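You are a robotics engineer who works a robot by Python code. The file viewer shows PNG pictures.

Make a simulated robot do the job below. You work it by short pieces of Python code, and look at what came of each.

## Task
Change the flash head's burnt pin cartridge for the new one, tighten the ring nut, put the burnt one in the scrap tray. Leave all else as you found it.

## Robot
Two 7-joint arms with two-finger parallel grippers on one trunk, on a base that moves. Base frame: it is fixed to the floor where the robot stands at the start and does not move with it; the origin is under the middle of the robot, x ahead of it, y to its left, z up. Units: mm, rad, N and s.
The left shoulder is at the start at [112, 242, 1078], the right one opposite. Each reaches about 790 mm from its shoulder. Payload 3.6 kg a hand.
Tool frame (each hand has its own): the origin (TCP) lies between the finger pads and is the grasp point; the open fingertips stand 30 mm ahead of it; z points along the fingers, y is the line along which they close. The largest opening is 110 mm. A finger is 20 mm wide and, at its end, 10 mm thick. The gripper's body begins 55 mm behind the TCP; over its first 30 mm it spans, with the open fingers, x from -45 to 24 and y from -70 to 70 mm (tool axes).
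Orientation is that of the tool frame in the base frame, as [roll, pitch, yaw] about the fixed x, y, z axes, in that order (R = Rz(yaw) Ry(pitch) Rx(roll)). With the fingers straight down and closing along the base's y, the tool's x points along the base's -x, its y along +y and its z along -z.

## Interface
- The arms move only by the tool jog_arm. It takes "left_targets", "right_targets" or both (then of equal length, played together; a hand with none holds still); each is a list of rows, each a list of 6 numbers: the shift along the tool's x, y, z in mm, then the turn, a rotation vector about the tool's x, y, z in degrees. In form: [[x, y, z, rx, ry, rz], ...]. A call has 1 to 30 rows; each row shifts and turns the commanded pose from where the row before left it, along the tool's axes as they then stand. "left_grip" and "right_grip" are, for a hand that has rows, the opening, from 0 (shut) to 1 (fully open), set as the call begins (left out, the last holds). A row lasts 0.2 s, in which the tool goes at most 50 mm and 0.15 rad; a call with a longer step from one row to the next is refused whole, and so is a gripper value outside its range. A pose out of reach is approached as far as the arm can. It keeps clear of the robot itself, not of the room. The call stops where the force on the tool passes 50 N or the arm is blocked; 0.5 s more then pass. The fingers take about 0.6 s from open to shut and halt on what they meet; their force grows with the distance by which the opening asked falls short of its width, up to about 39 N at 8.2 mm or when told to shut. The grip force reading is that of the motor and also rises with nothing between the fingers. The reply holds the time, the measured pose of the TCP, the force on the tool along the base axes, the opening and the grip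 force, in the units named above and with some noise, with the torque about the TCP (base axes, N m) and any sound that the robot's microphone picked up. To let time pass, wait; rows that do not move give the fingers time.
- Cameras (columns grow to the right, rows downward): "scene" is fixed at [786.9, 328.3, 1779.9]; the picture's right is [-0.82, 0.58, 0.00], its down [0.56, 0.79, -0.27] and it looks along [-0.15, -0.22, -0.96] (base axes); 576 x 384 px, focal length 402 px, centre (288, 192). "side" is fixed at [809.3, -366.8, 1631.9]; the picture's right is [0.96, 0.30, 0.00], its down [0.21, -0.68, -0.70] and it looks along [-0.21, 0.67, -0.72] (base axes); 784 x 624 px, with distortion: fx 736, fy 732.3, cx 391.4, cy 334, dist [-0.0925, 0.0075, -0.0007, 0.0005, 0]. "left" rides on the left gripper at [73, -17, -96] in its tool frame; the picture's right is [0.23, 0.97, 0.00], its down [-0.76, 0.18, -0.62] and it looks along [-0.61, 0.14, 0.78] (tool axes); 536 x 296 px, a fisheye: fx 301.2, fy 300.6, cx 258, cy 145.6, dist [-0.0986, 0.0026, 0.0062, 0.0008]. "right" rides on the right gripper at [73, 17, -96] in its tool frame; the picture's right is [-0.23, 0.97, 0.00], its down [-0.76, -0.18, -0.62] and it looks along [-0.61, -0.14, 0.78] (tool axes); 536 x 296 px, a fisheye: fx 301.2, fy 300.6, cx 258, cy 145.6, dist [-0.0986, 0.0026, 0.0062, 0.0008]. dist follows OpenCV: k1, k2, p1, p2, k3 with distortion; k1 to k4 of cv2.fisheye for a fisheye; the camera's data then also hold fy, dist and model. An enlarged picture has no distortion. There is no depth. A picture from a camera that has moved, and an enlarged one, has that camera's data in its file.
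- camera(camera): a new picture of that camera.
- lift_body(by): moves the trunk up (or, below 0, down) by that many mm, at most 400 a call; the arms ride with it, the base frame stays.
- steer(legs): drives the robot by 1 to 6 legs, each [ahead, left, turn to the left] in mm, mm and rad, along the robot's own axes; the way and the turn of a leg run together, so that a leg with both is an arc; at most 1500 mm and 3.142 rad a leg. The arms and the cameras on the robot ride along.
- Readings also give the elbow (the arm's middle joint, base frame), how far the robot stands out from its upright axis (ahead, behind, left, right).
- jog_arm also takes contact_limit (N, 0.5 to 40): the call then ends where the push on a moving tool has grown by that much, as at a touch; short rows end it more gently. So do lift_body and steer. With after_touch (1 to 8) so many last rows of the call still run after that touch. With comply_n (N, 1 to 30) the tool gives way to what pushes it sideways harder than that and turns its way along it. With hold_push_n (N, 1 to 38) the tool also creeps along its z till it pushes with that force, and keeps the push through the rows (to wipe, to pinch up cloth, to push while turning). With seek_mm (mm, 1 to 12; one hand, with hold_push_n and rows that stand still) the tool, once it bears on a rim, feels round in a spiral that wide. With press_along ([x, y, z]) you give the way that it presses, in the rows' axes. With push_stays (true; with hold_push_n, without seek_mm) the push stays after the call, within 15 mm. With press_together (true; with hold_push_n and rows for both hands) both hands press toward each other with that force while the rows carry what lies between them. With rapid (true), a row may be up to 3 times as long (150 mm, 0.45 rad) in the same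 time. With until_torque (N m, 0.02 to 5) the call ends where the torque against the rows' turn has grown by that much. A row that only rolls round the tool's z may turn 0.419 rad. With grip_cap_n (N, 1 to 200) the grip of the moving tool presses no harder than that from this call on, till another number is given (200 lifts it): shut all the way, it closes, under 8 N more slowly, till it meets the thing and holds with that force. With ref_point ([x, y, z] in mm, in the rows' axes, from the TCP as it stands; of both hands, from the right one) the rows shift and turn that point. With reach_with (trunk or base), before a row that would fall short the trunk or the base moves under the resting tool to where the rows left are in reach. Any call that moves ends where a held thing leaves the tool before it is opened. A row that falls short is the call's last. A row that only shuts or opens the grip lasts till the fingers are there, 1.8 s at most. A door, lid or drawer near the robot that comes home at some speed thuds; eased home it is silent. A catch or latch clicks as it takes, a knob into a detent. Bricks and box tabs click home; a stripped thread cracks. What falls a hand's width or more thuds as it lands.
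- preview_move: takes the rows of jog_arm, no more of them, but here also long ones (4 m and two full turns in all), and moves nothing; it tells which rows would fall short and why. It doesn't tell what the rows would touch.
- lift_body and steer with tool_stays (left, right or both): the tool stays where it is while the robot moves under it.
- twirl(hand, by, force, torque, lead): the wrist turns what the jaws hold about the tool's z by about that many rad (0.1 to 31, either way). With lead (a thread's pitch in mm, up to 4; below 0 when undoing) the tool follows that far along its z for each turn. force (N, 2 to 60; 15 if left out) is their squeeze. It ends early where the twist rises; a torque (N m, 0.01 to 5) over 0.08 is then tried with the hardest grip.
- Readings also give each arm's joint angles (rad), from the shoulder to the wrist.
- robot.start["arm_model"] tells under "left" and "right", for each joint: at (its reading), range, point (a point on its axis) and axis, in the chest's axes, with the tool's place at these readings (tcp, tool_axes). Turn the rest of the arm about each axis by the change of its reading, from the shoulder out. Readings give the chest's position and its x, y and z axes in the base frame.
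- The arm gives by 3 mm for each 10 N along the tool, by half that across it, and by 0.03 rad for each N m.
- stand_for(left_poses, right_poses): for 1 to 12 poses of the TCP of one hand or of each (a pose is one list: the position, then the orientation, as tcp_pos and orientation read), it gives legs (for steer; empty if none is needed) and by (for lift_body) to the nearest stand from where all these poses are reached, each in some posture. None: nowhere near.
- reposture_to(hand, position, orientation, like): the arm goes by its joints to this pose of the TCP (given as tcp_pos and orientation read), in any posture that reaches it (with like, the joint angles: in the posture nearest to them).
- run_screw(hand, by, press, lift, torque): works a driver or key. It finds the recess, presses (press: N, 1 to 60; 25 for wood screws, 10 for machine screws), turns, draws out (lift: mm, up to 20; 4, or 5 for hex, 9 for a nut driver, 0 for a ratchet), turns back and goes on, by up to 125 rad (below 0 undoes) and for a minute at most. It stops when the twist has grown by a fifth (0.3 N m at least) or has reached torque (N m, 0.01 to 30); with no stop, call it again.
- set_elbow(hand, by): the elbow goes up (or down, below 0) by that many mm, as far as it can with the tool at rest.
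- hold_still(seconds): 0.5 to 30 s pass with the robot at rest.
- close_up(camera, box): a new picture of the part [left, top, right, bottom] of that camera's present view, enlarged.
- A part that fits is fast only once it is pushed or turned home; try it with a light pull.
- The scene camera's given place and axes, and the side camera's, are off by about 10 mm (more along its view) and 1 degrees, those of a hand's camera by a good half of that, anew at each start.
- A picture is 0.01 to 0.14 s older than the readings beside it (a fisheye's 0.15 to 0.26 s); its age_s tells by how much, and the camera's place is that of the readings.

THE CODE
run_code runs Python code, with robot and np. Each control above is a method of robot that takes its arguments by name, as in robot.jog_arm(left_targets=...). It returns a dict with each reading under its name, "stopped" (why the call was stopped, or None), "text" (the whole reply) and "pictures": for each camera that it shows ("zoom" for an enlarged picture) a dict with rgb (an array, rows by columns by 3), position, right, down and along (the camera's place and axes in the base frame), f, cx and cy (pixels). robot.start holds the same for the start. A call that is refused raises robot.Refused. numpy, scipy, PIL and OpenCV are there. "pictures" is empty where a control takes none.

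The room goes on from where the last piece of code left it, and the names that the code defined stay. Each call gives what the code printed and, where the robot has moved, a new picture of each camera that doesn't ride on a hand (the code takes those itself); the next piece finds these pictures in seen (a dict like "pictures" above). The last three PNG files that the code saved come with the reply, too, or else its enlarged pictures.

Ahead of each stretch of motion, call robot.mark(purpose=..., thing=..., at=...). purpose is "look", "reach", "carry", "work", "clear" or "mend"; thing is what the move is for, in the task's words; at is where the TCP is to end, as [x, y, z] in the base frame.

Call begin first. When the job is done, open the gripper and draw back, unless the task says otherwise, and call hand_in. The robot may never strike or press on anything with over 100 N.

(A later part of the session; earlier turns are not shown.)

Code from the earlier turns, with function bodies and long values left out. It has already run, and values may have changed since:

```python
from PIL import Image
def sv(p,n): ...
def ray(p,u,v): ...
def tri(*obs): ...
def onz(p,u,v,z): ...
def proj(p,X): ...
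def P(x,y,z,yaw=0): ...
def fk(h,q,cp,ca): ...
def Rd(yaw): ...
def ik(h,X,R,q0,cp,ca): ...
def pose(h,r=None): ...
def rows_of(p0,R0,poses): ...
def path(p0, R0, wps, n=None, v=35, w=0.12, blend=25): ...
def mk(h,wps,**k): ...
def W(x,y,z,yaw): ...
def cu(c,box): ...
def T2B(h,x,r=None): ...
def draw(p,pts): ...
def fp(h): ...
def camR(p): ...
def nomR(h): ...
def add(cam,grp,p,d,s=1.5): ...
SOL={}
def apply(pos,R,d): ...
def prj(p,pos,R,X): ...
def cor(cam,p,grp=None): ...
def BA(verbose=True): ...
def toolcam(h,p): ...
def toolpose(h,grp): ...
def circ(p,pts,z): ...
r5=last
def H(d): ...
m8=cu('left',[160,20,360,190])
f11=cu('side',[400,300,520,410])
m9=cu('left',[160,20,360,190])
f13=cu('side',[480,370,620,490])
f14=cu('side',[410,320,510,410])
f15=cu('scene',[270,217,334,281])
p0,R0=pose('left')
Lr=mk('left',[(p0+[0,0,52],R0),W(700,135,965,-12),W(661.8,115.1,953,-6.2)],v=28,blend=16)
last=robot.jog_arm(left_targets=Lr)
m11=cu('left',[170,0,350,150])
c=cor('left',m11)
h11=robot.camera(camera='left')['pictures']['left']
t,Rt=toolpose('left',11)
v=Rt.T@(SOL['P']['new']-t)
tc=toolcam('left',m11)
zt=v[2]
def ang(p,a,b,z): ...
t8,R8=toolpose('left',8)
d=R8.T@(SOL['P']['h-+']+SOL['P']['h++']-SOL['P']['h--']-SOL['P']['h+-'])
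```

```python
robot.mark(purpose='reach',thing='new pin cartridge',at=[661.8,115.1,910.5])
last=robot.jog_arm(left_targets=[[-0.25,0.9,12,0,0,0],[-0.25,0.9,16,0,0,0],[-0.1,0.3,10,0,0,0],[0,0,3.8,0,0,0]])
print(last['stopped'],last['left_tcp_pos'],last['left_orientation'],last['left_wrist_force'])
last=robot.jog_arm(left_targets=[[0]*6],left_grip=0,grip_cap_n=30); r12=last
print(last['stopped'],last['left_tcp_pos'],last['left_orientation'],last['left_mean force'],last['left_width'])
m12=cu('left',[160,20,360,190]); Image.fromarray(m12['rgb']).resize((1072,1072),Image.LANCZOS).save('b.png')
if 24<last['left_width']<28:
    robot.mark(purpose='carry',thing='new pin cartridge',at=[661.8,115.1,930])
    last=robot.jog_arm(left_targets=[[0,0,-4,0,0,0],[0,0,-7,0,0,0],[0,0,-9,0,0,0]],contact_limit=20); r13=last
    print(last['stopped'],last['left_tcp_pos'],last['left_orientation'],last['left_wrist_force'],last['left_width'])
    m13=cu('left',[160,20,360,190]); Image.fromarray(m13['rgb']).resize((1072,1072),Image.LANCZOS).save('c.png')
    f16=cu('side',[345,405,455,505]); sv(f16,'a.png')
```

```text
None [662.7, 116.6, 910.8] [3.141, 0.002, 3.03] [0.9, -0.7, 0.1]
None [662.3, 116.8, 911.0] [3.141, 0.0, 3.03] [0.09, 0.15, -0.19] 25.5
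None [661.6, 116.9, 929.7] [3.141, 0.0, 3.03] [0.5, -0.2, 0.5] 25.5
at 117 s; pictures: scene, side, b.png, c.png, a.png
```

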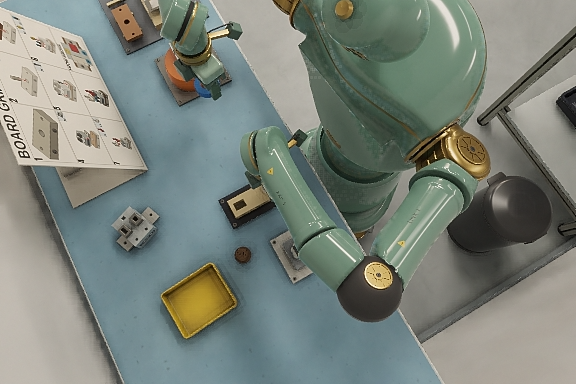

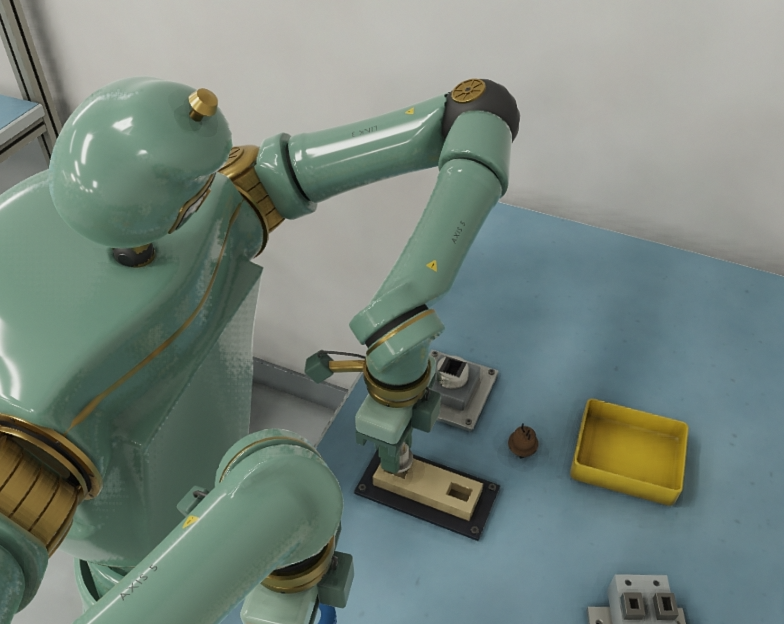

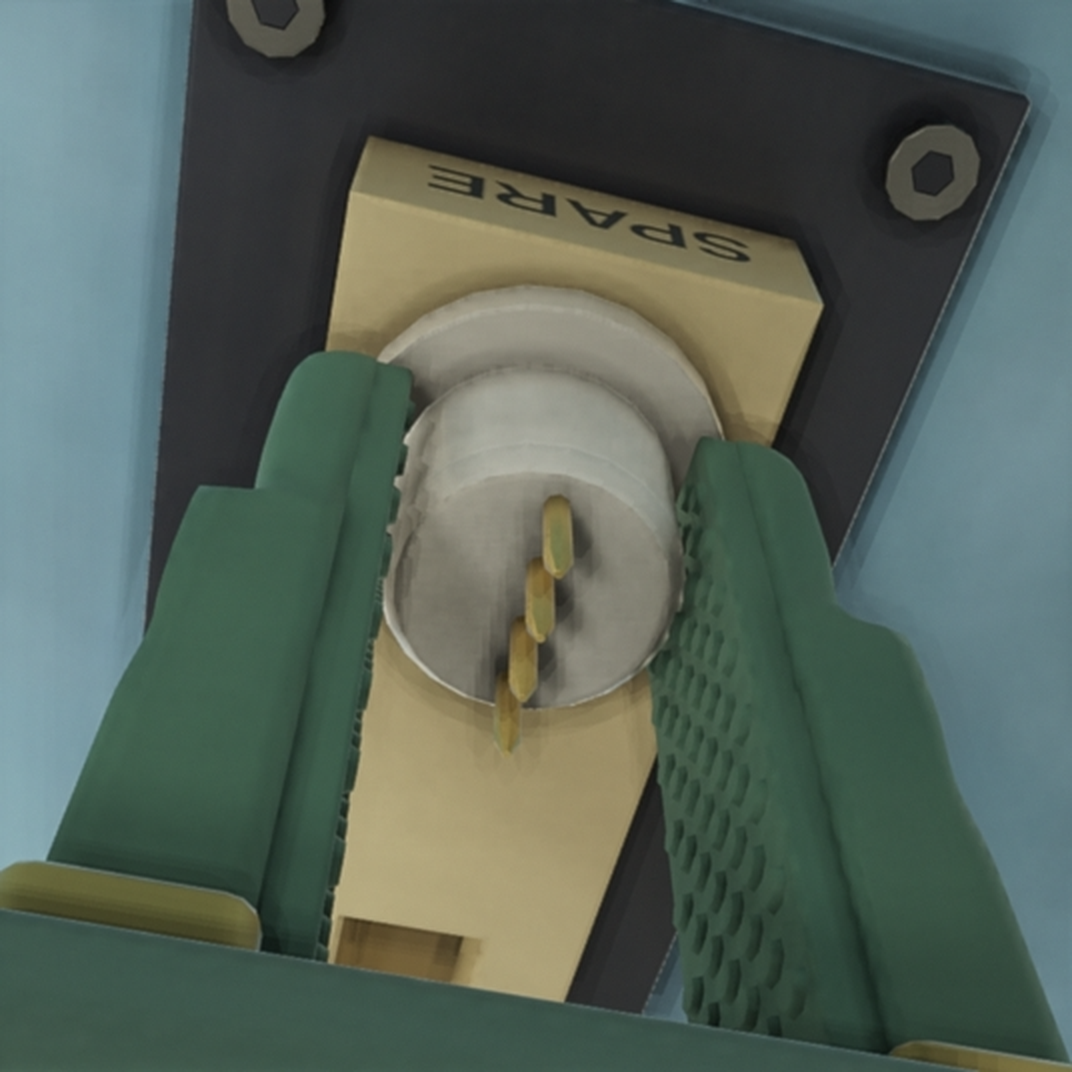

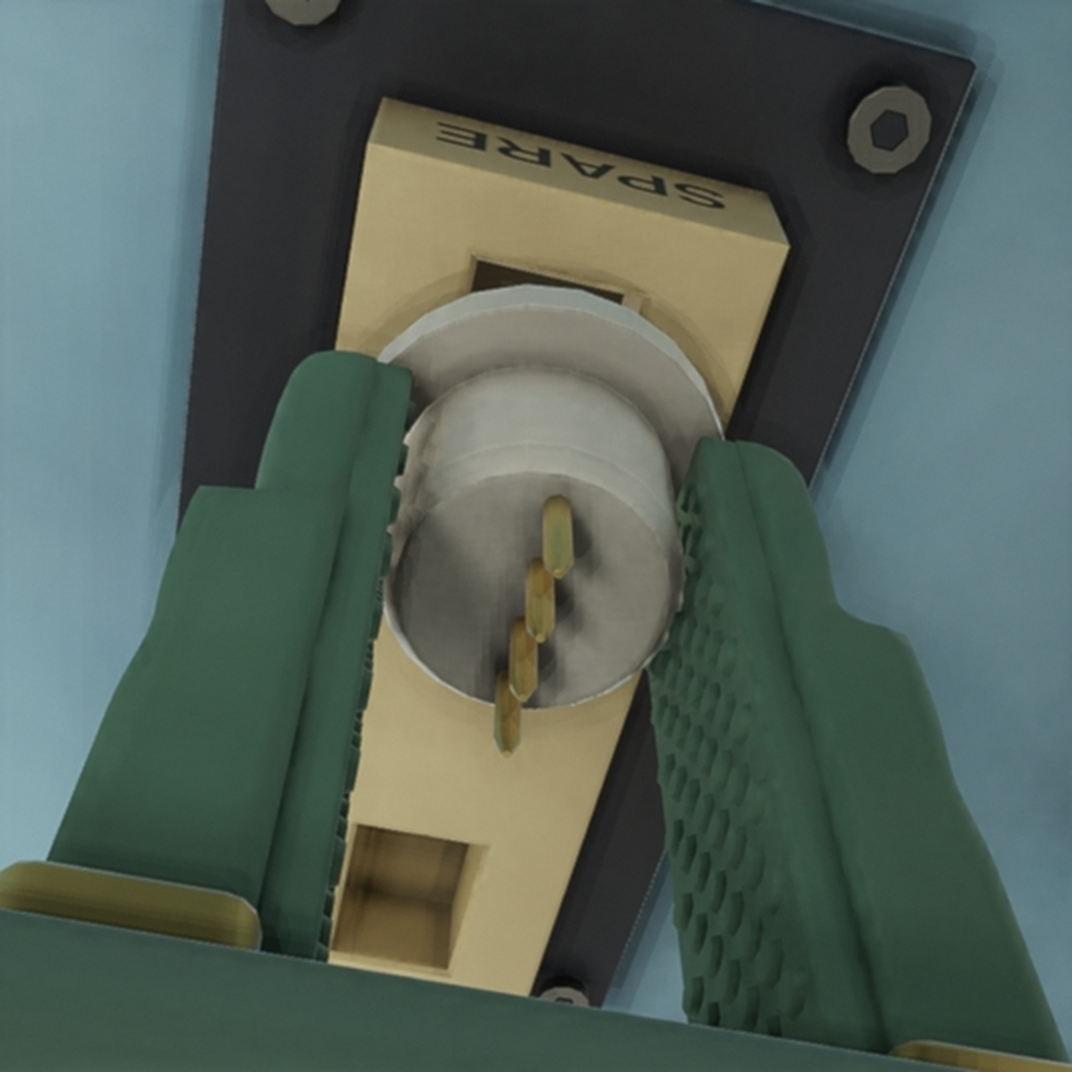

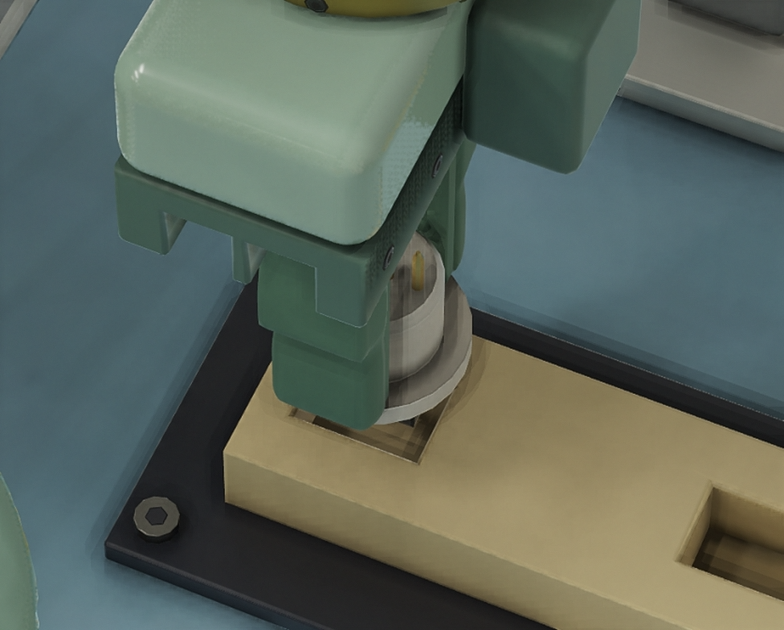

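```python
tc=toolcam('left',m13)
for z in (12,13,14): print(z,circ(tc,[(198,295),(337.5,295),(268,236),(268,353.5)],z),ang(tc,(557,506),(508,682),z),ang(tc,(559,576),(508,755),z-10))
p0,R0=pose('left')
Lr=mk('left',[(p0+[3,20,42],Rd(-14)),W(688,262,975,-90),W(690.2,274.3,958,-96.2)],v=28,w=0.13,blend=18)
print(len(Lr),robot.preview_move(left_targets=Lr)['text'])
robot.mark(purpose='carry',thing='new pin cartridge',at=[690.2,274.3,958])
last=robot.jog_arm(left_targets=Lr); r14=last; print(last['text'])
m14=cu('left',[160,20,360,190]); Image.fromarray(m14['rgb']).resize((1072,1072),Image.LANCZOS).save('b.png')
f17=cu('side',[400,300,520,410]); sv(f17,'a.png')
m14b=cu('left',[160,-20,380,150]); Image.fromarray(m14b['rgb']).resize((1072,1072),Image.LANCZOS).save('c.png')
```

```text
12 (array([-0.37,  0.27]), np.float64(23.79217049218291)) (array([-0.59, -0.02, 12.  ]), np.float64(-0.20145495810041583), np.float64(18.195474875041143)) (array([-1.18,  0.22,  2.  ]), np.float64(-0.4115358974225869), np.float64(18.018605631139284))
13 (array([-0.97,  0.42]), np.float64(24.020779267418394)) (array([-1.19,  0.12, 13.  ]), np.float64(-0.2014549581004082), np.float64(18.370307399353198)) (array([-1.85,  0.38,  3.  ]), np.float64(-0.4115358974225884), np.float64(18.210142668107757))
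14 (array([-1.56,  0.57]), np.float64(24.249388042653862)) (array([-1.79,  0.26, 14.  ]), np.float64(-0.2014549581004062), np.float64(18.545139923665253)) (array([-2.52,  0.54,  4.  ]), np.float64(-0.4115358974225839), np.float64(18.401679705076248))
17 every row is in reach
t: 120.4
left_tcp_pos: [689.6, 272.8, 958.3]
left_orientation: [-3.139, 0.004, 1.461]
left_wrist_force: [1.1, 1.2, 0.6]
left_ft_torque: [-0.06, -0.02, 0.02]
left_width: 25.5
left_grasp_force: 26.8
left_joint angles: [1.957, 0.894, -1.463, 2.25, 2.47, -2.07, 0.393]
left_elbow: [603.2, 545.9, 1109.7]
right_tcp_pos: [653.4, -130.8, 1003.7]
right_orientation: [-3.139, 0.0, -3.052]
right_wrist_force: [-0.1, -0.4, 0.2]
right_ft_torque: [0.0, 0.0, -0.04]
right_width: 53.1
right_grasp_force: 38.0
right_joint angles: [2.571, 0.956, -1.946, 2.339, -1.655, 1.778, -2.506]
right_elbow: [542.4, -400.5, 1209.9]
left joints allow a turn about the tool's z of: [3.84, -3.316]
trunk travel left (down, up): [-196.0, 567.0]
robot x, y, heading: [276.1, 79.1, -0.002]
stands out: [470.0, 326.0, 531.0, 550.0]
chest position: [371.3, 81.7, 1084.3]
chest axes: [[0.967, -0.001, -0.2547], [0.001, 1.0, -0.0002], [0.2547, 0.0, 0.967]]
Traceback (most recent call last):
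  File "code36", line 11, in <module>
    m14b=cu('left',[160,-20,380,150]); Image.fromarray(m14b['rgb']).resize((1072,1072),Image.LANCZOS).save('c.png')
  File "code11", line 3, in cu
    r=robot.close_up(camera=c,box=box);p=r['pictures']['zoom'];return p
Refused: -20 is not a number from 0 to 296
at 120 s; pictures: scene, side, b.png, a.png
```

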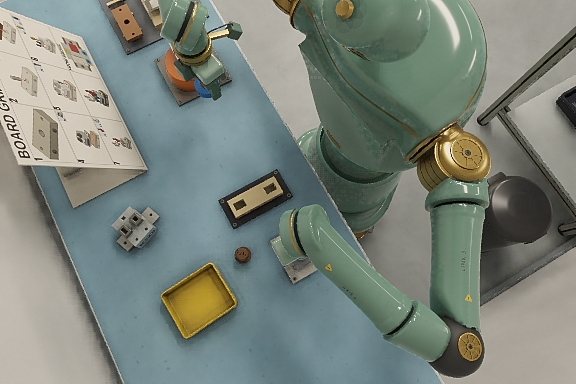

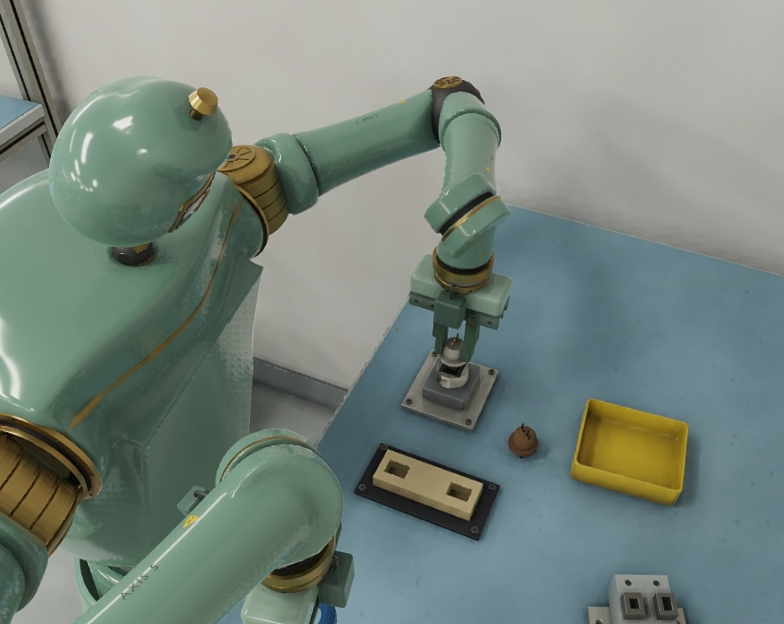

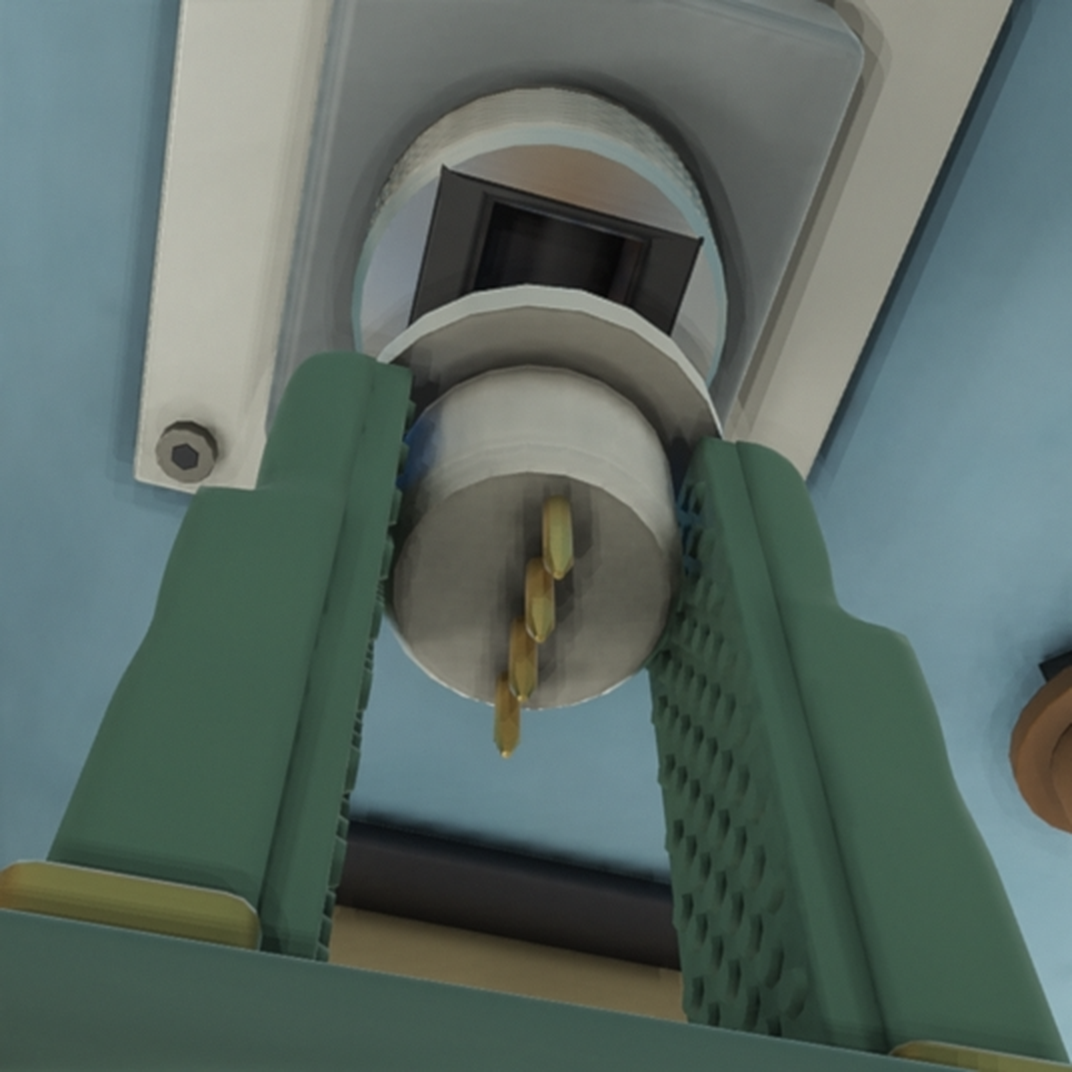

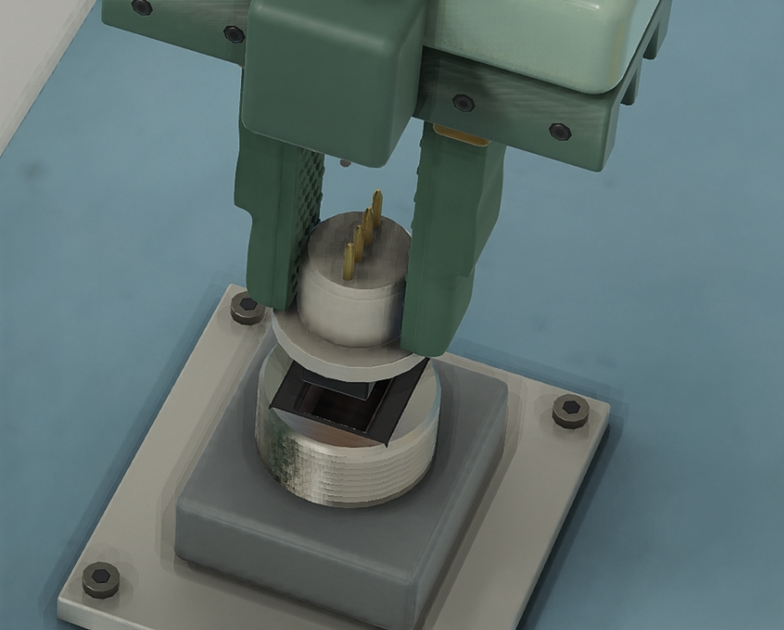

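```python
m15=cu('left',[160,20,360,190]); Image.fromarray(m15['rgb']).resize((1072,1072),Image.LANCZOS).save('b.png')
f18=cu('side',[400,300,520,410]); sv(f18,'a.png')
print(m14['position'],m15['position'],m9['position'],m8['position'],m14['age_s'],m15['age_s'])
print(np.abs(m14['rgb'].astype(int)-m15['rgb']).mean())
def meas(m,zc,pts):
    tc=toolcam('left',m);A,B=[onz(tc,u/2,v/2,zc) for u,v in pts];d=B-A
    return (A+B)/2,np.linalg.norm(d),np.degrees(np.arctan2(d[0],d[1]))
print('m8',meas(m8,36.3,[(421,277),(717,347)]))
print('m9',meas(m9,74.1,[(444,169),(686,231)]))
for z in (55,58,61):print('m14',z,meas(m14,z,[(443,165),(703,238)]))
```

```text
[ 681.1  347.3 1052.8] [ 681.1  347.3 1052.8] [ 679.6  348.  1070. ] [ 680.1  347.3 1031.7] 0.198 0.198
3.9662276305041955
m8 (array([15.76, -0.25, 36.3 ]), np.float64(28.37129236703509), np.float64(0.10015017499427205))
m9 (array([14.69,  0.24, 74.1 ]), np.float64(28.633174809389008), np.float64(-0.34189599054446135))
m14 55 (array([20.16, -0.63, 55.  ]), np.float64(27.436771079977817), np.float64(-1.60447977276099))
m14 58 (array([19.31, -0.34, 58.  ]), np.float64(27.99642443897811), np.float64(-1.604479772760972))
m14 61 (array([18.46, -0.05, 61.  ]), np.float64(28.556077797978407), np.float64(-1.6044797727609976))
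at 120 s; pictures: b.png, a.png
```

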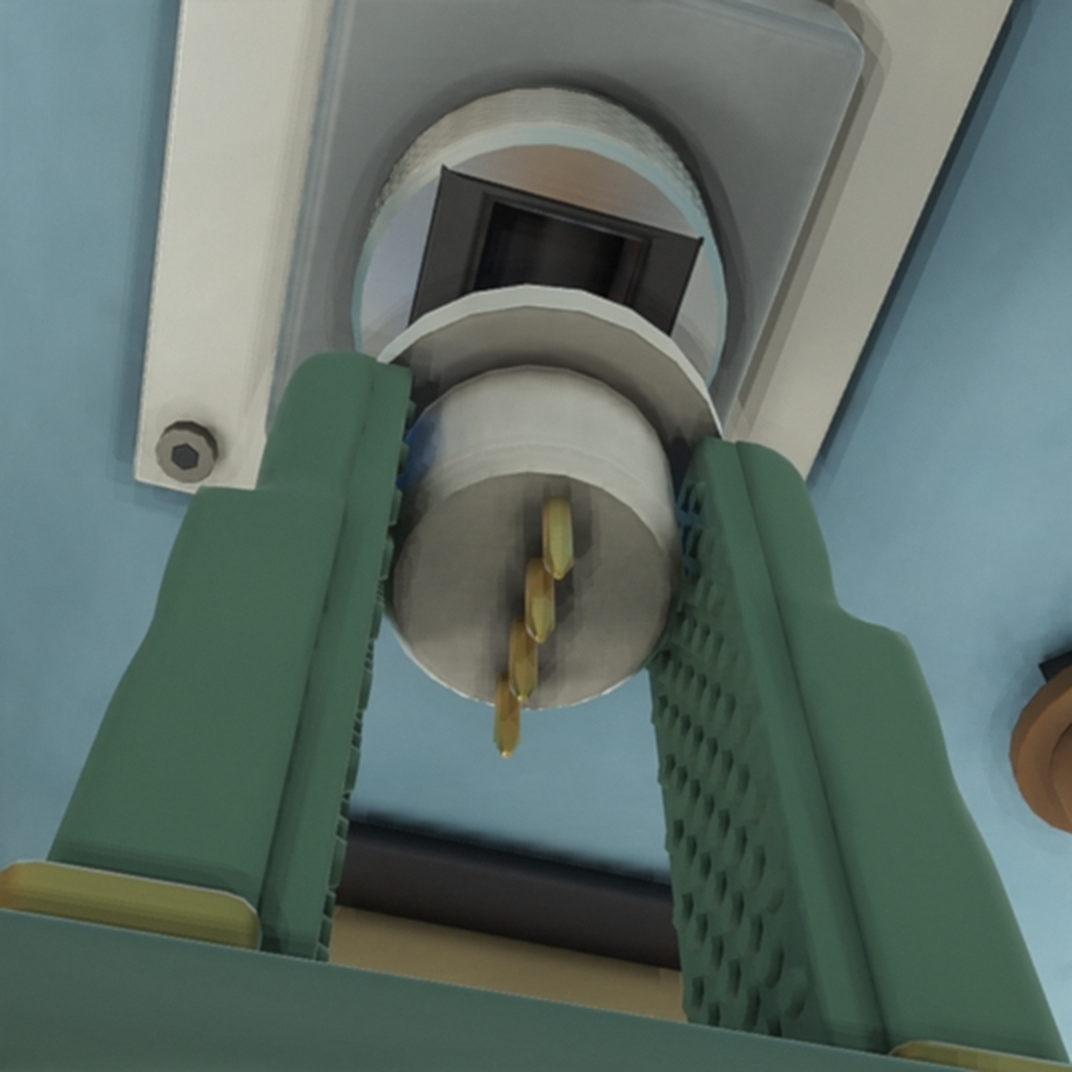

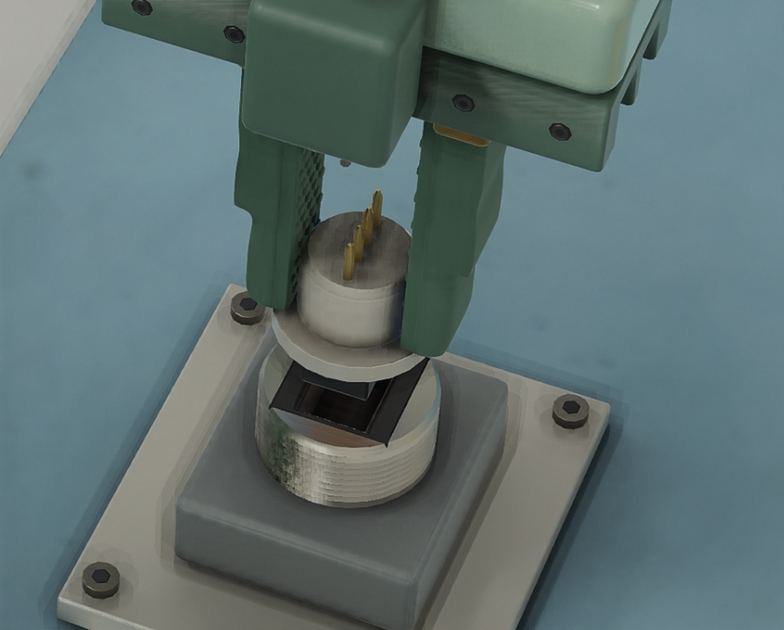

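```python
last=robot.hold_still(seconds=0.5); r15=last
print(last['left_tcp_pos'],last['left_orientation'],last['left_mean force'],last['chest position'])
m15=cu('left',[160,20,360,190]); Image.fromarray(m15['rgb']).resize((1072,1072),Image.LANCZOS).save('b.png')
f18=cu('side',[400,300,520,410]); sv(f18,'a.png')
```

```text
[690.1, 272.5, 958.0] [-3.139, 0.004, 1.463] [0.14, -0.23, -0.72] [371.2, 81.4, 1084.3]
at 121 s; pictures: scene, side, b.png, a.png
```

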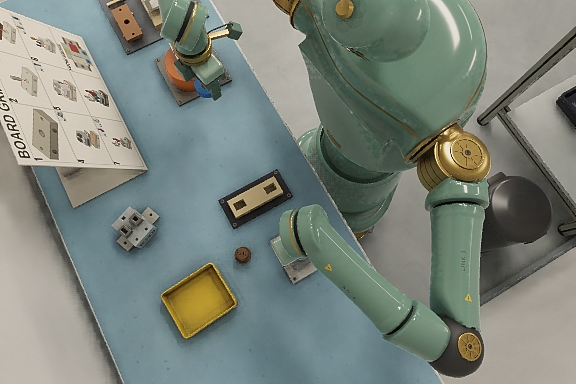

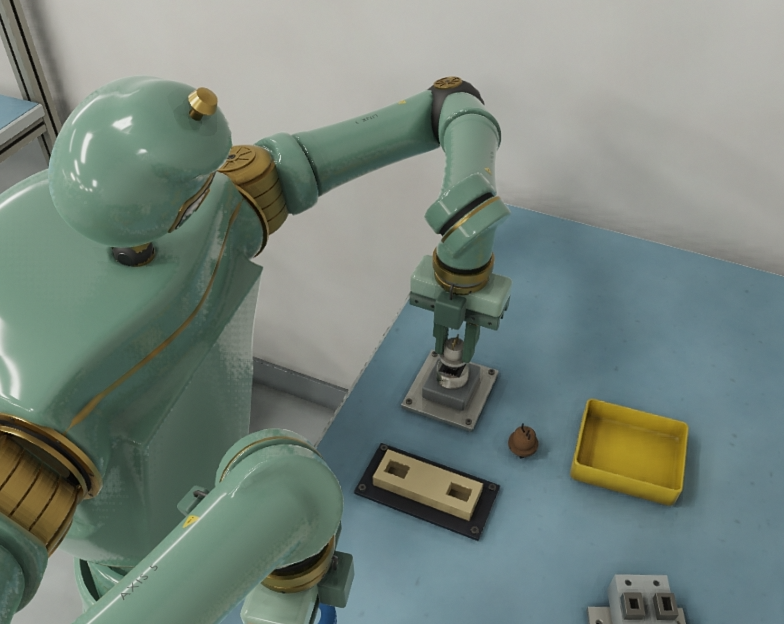

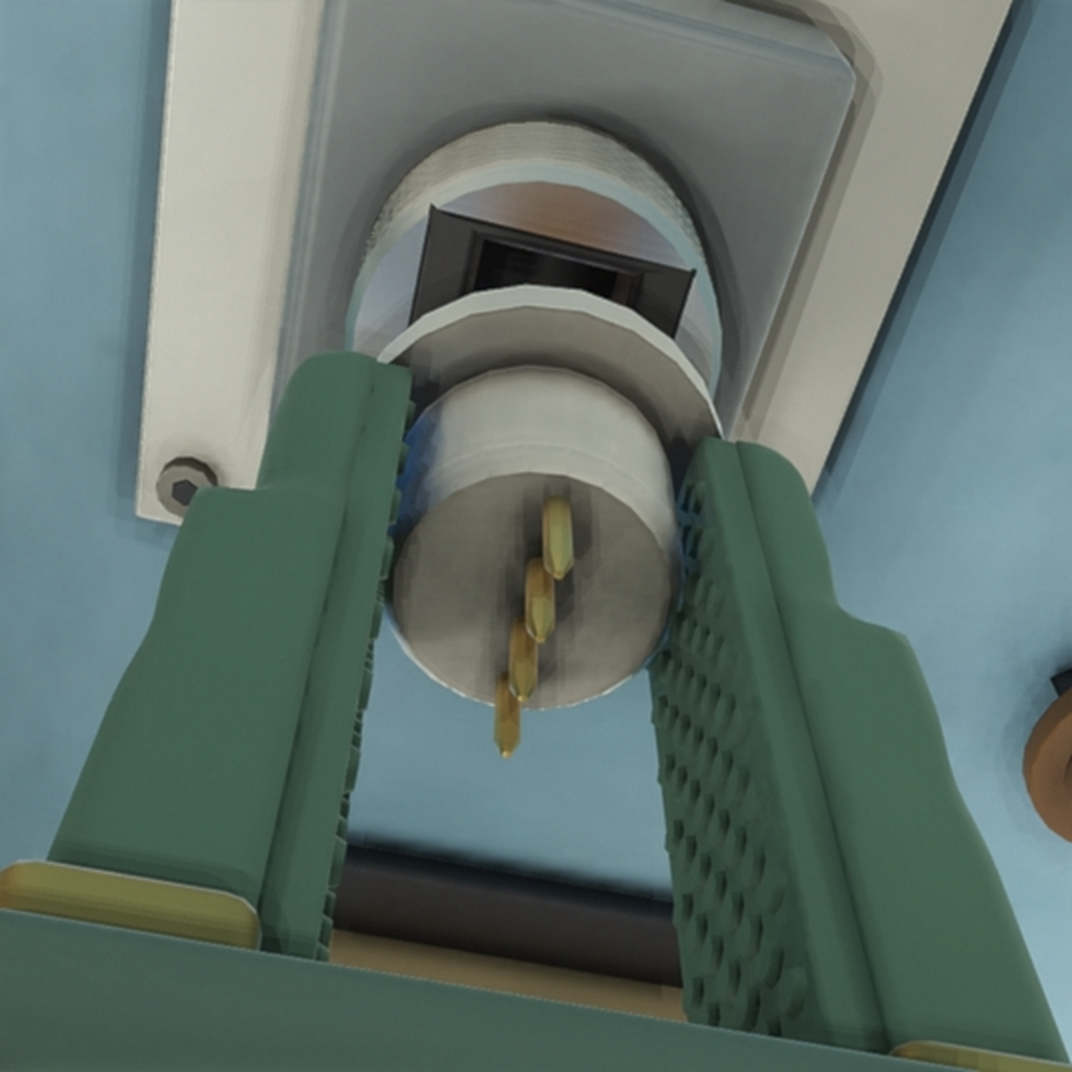

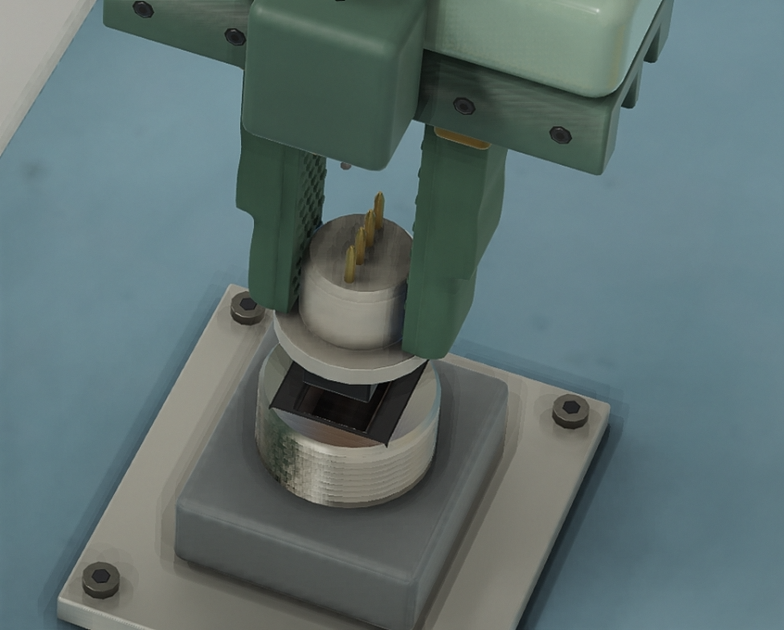

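```python
for z in (56.5,57.9,59.3):print('m15',z,meas(m15,z,[(432,205),(696,270)]))
c18=cor('side',f18)
zs=899.8
K=[onz(c18,*uv,zs) for uv in [(270,407),(386,447),(430,359)]]
print(np.array(K),np.linalg.norm(K[0]-K[1]),np.linalg.norm(K[2]-K[1]),(K[0]+K[2])/2)
c14=cor('side',f14)
K=np.array([onz(c14,*uv,zs) for uv in [(241,358),(386,406),(439,296),(296,252)]]);print(K,K.mean(0),[np.linalg.norm(K[i]-K[(i+1)%4]) for i in range(4)])
K=np.array([onz(c14,*uv,zs) for uv in [(272,361),(362,390),(410,289),(318,262)]]);print(K,K.mean(0),[np.linalg.norm(K[i]-K[(i+1)%4]) for i in range(4)])
```

```text
m15 56.5 (array([16.01, -0.49, 56.5 ]), np.float64(28.339227871702644), np.float64(-0.02298202532726934))
m15 57.9 (array([15.58, -0.36, 57.9 ]), np.float64(28.606266439356926), np.float64(-0.02298202532727413))
m15 59.3 (array([15.14, -0.22, 59.3 ]), np.float64(28.873305007011208), np.float64(-0.022982025327278832))
[[673.88 260.69 899.8 ]
 [702.29 256.97 899.8 ]
 [705.58 286.13 899.8 ]] 28.65590950852115 29.347332348248035 [689.73 273.41 899.8 ]
[[673.52 260.41 899.8 ]
 [702.44 257.09 899.8 ]
 [705.45 286.8  899.8 ]
 [676.6  289.57 899.8 ]] [689.5  273.47 899.8 ] [np.float64(29.112508519060857), np.float64(29.865406801807715), np.float64(28.978271094634465), np.float64(29.318778092681097)]
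[[679.28 261.44 899.8 ]
 [697.21 259.56 899.8 ]
 [699.75 286.88 899.8 ]
 [681.28 288.33 899.8 ]] [689.38 274.05 899.8 ] [np.float64(18.020747181671496), np.float64(27.44332084783242), np.float64(18.53088020344756), np.float64(26.96461342688033)]
at 121 s; pictures: none, as the robot has not moved
```

```python
robot.mark(purpose='carry',thing='new pin cartridge',at=[689.6,274.4,935.5])
last=robot.jog_arm(left_targets=[[1.2,-0.35,3,0,0,0],[0.65,-0.2,3,0,0,0],[0,0,2,0,0,0]]+[[0,0,2,0,0,0]]*6+[[0,0,1,0,0,0]]*6,contact_limit=8); r16=last
print(last['text'])
m16=cu('left',[160,20,360,190]); Image.fromarray(m16['rgb']).resize((1072,1072),Image.LANCZOS).save('b.png')
f19=cu('side',[400,300,520,410]); sv(f19,'a.png')
```

```text
t: 124.0
left_tcp_pos: [691.0, 275.3, 935.8]
left_orientation: [-3.141, 0.002, 1.463]
left_wrist_force: [-1.2, -0.8, 7.1]
left_ft_torque: [0.06, -0.01, -0.02]
left_width: 25.5
left_grasp_force: 27.1
left_joint angles: [1.888, 0.904, -1.47, 2.265, 2.379, -2.039, 0.375]
left_elbow: [607.9, 550.4, 1095.0]
right_tcp_pos: [653.3, -130.9, 1003.9]
right_orientation: [-3.141, 0.001, -3.052]
right_wrist_force: [0.3, -0.5, -0.4]
right_ft_torque: [-0.02, 0.02, -0.04]
right_width: 53.1
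right_grasp_force: 38.3
right_joint angles: [2.571, 0.955, -1.946, 2.339, -1.655, 1.778, -2.506]
right_elbow: [542.4, -400.5, 1209.9]
left joints allow a turn about the tool's z of: [4.014, -3.316]
trunk travel left (down, up): [-196.0, 567.0]
robot x, y, heading: [276.1, 79.1, -0.0]
stands out: [470.0, 326.0, 533.0, 551.0]
chest position: [368.9, 81.6, 1084.8]
chest axes: [[0.9673, -0.0008, -0.2538], [0.0008, 1.0, 0.0001], [0.2538, -0.0003, 0.9673]]
at 124 s; pictures: scene, side, b.png, a.png
```

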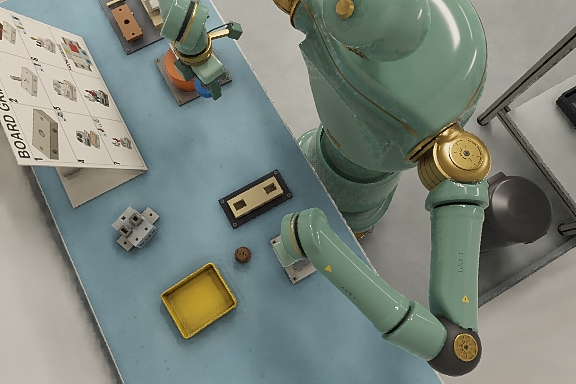

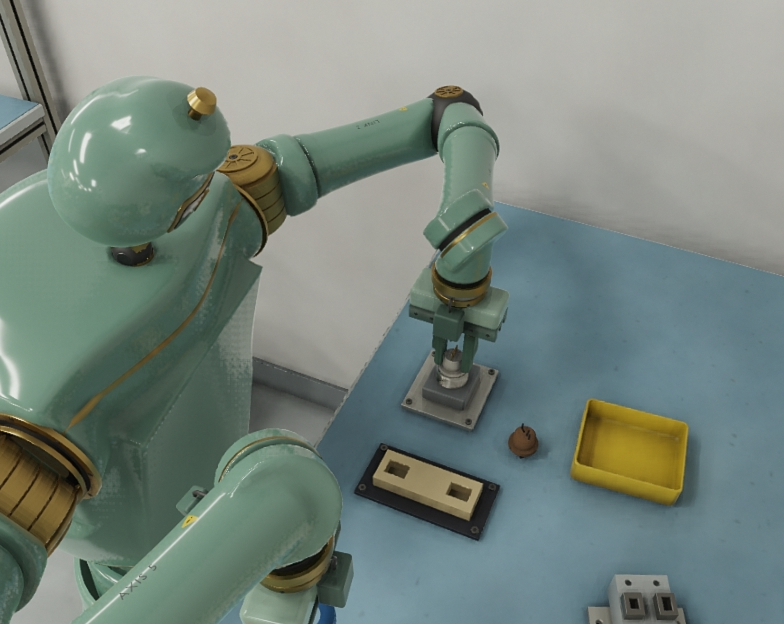

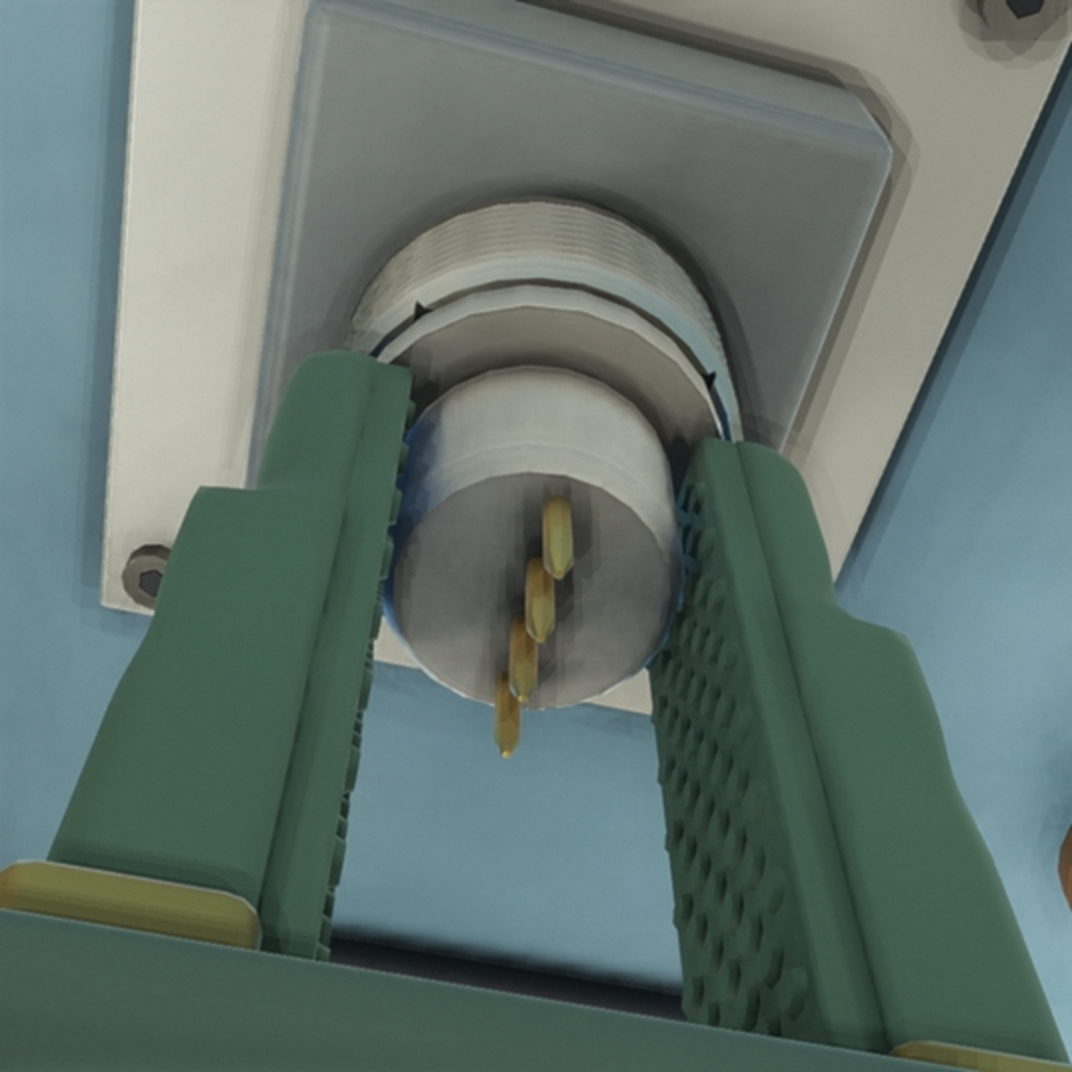

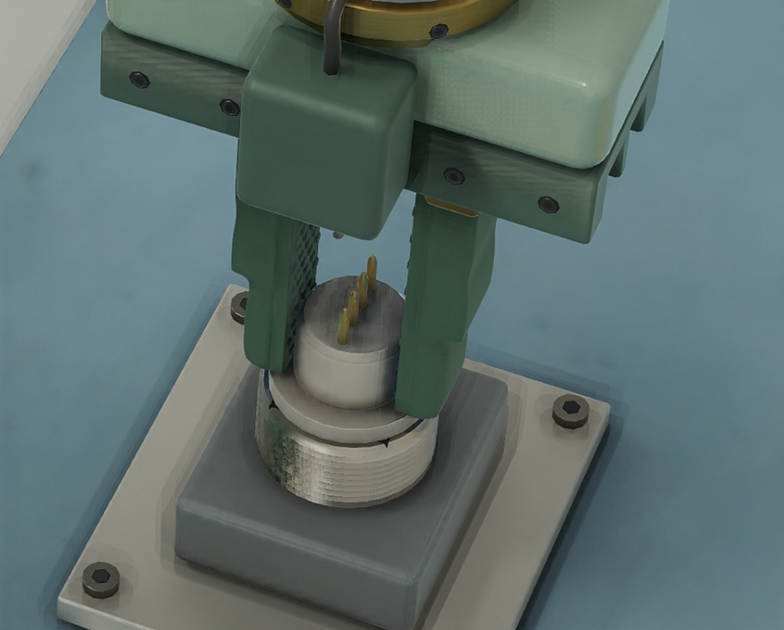

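```python
robot.mark(purpose='work',thing='new pin cartridge',at=[690,274.5,935.5])
last=robot.jog_arm(left_targets=[[0,0,1.2,0,0,0],[0,0,1.2,0,0,0],[0,0,0.8,0,0,0],[0]*6,[0]*6]); r17=last
print(last['text'])
f20=cu('side',[400,300,520,410]); 
Image.fromarray(np.hstack([f11['rgb'][230:530,200:500],f19['rgb'][230:530,200:500],f20['rgb'][230:530,200:500]])).resize((1800,600),Image.LANCZOS).save('a.png')
```

```text
t: 125.1
left_tcp_pos: [691.0, 275.3, 935.8]
left_orientation: [-3.141, 0.002, 1.463]
left_wrist_force: [0.2, 0.1, 15.1]
left_mean force: [1.1, -0.44, 14.22]
left_ft_torque: [0.08, 0.04, 0.01]
left_width: 25.5
left_grasp_force: 26.5
left_joint angles: [1.887, 0.906, -1.468, 2.267, 2.379, -2.039, 0.375]
left_elbow: [603.4, 546.4, 1097.5]
right_tcp_pos: [653.2, -131.3, 1003.6]
right_orientation: [-3.141, 0.0, -3.052]
right_wrist_force: [0.1, 0.9, -0.2]
right_mean force: [-0.12, -0.15, -0.67]
right_ft_torque: [0.01, 0.0, 0.04]
right_width: 53.1
right_grasp_force: 38.4
right_joint angles: [2.571, 0.955, -1.946, 2.339, -1.655, 1.778, -2.506]
right_elbow: [542.4, -400.5, 1209.9]
left joints allow a turn about the tool's z of: [4.014, -3.142]
trunk travel left (down, up): [-196.0, 567.0]
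robot x, y, heading: [276.1, 79.1, -0.002]
stands out: [470.0, 326.0, 533.0, 551.0]
chest position: [368.9, 81.3, 1084.7]
chest axes: [[0.9672, -0.0008, -0.2538], [0.001, 1.0, 0.0005], [0.2538, -0.0007, 0.9672]]
at 125 s; pictures: scene, side, a.png
```

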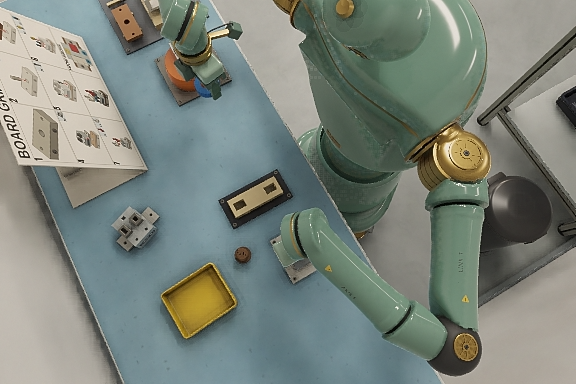

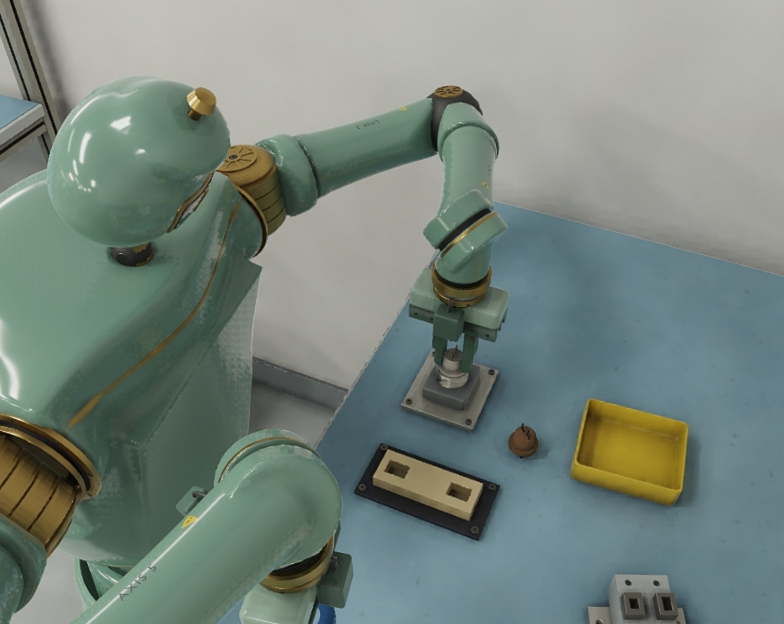

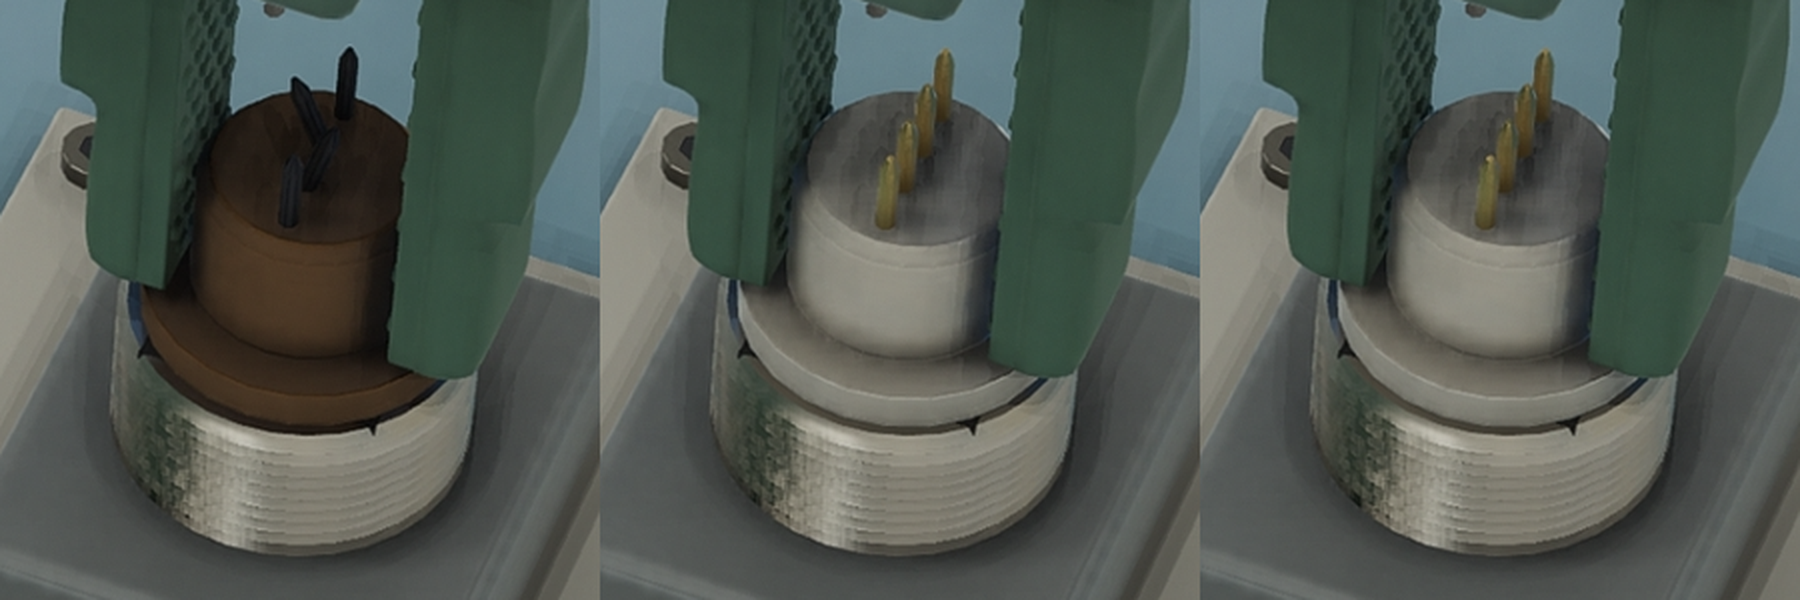

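```python
robot.mark(purpose='clear',thing='new pin cartridge',at=[770,495,1030])
last=robot.jog_arm(left_targets=[[0,0,-4,0,0,0]]); print(last['left_wrist_force'])
last=robot.jog_arm(left_targets=[[0]*6],left_grip=0.42); print(last['left_width'],last['left_tcp_pos'])
p0,R0=pose('left')
Lr=mk('left',[(p0+[0,0,50],R0),W(715,340,1010,-84),W(770,495,1030,-52)],v=32,blend=16)
last=robot.jog_arm(left_targets=Lr); print(len(Lr),last['stopped'],last['left_tcp_pos'],last['left_elbow'])
f21=cu('side',[410,320,510,410]); sv(f21,'a.png')
m17=cu('right',[150,40,370,220]); Image.fromarray(m17['rgb']).resize((1072,1072),Image.LANCZOS).save('b.png')
R5=pose('right',r5)[1]
Rr=mk('right',[W(682,190,1005,24),(np.array([690.0,272,992]),R5),(np.array([690.0,274,970]),R5)],v=36,blend=18)
print(len(Rr),robot.preview_move(right_targets=Rr+[[0,0,20,0,0,0],[0,0,25,0,0,0]])['text'])
```

```text
[0.2, -2.3, 4.6]
46.4 [689.8, 275.6, 934.3]
12 None [770.0, 496.0, 1027.3] [515.7, 607.0, 1127.8]
16 every row is in reach
at 129 s; pictures: scene, side, a.png, b.png
```

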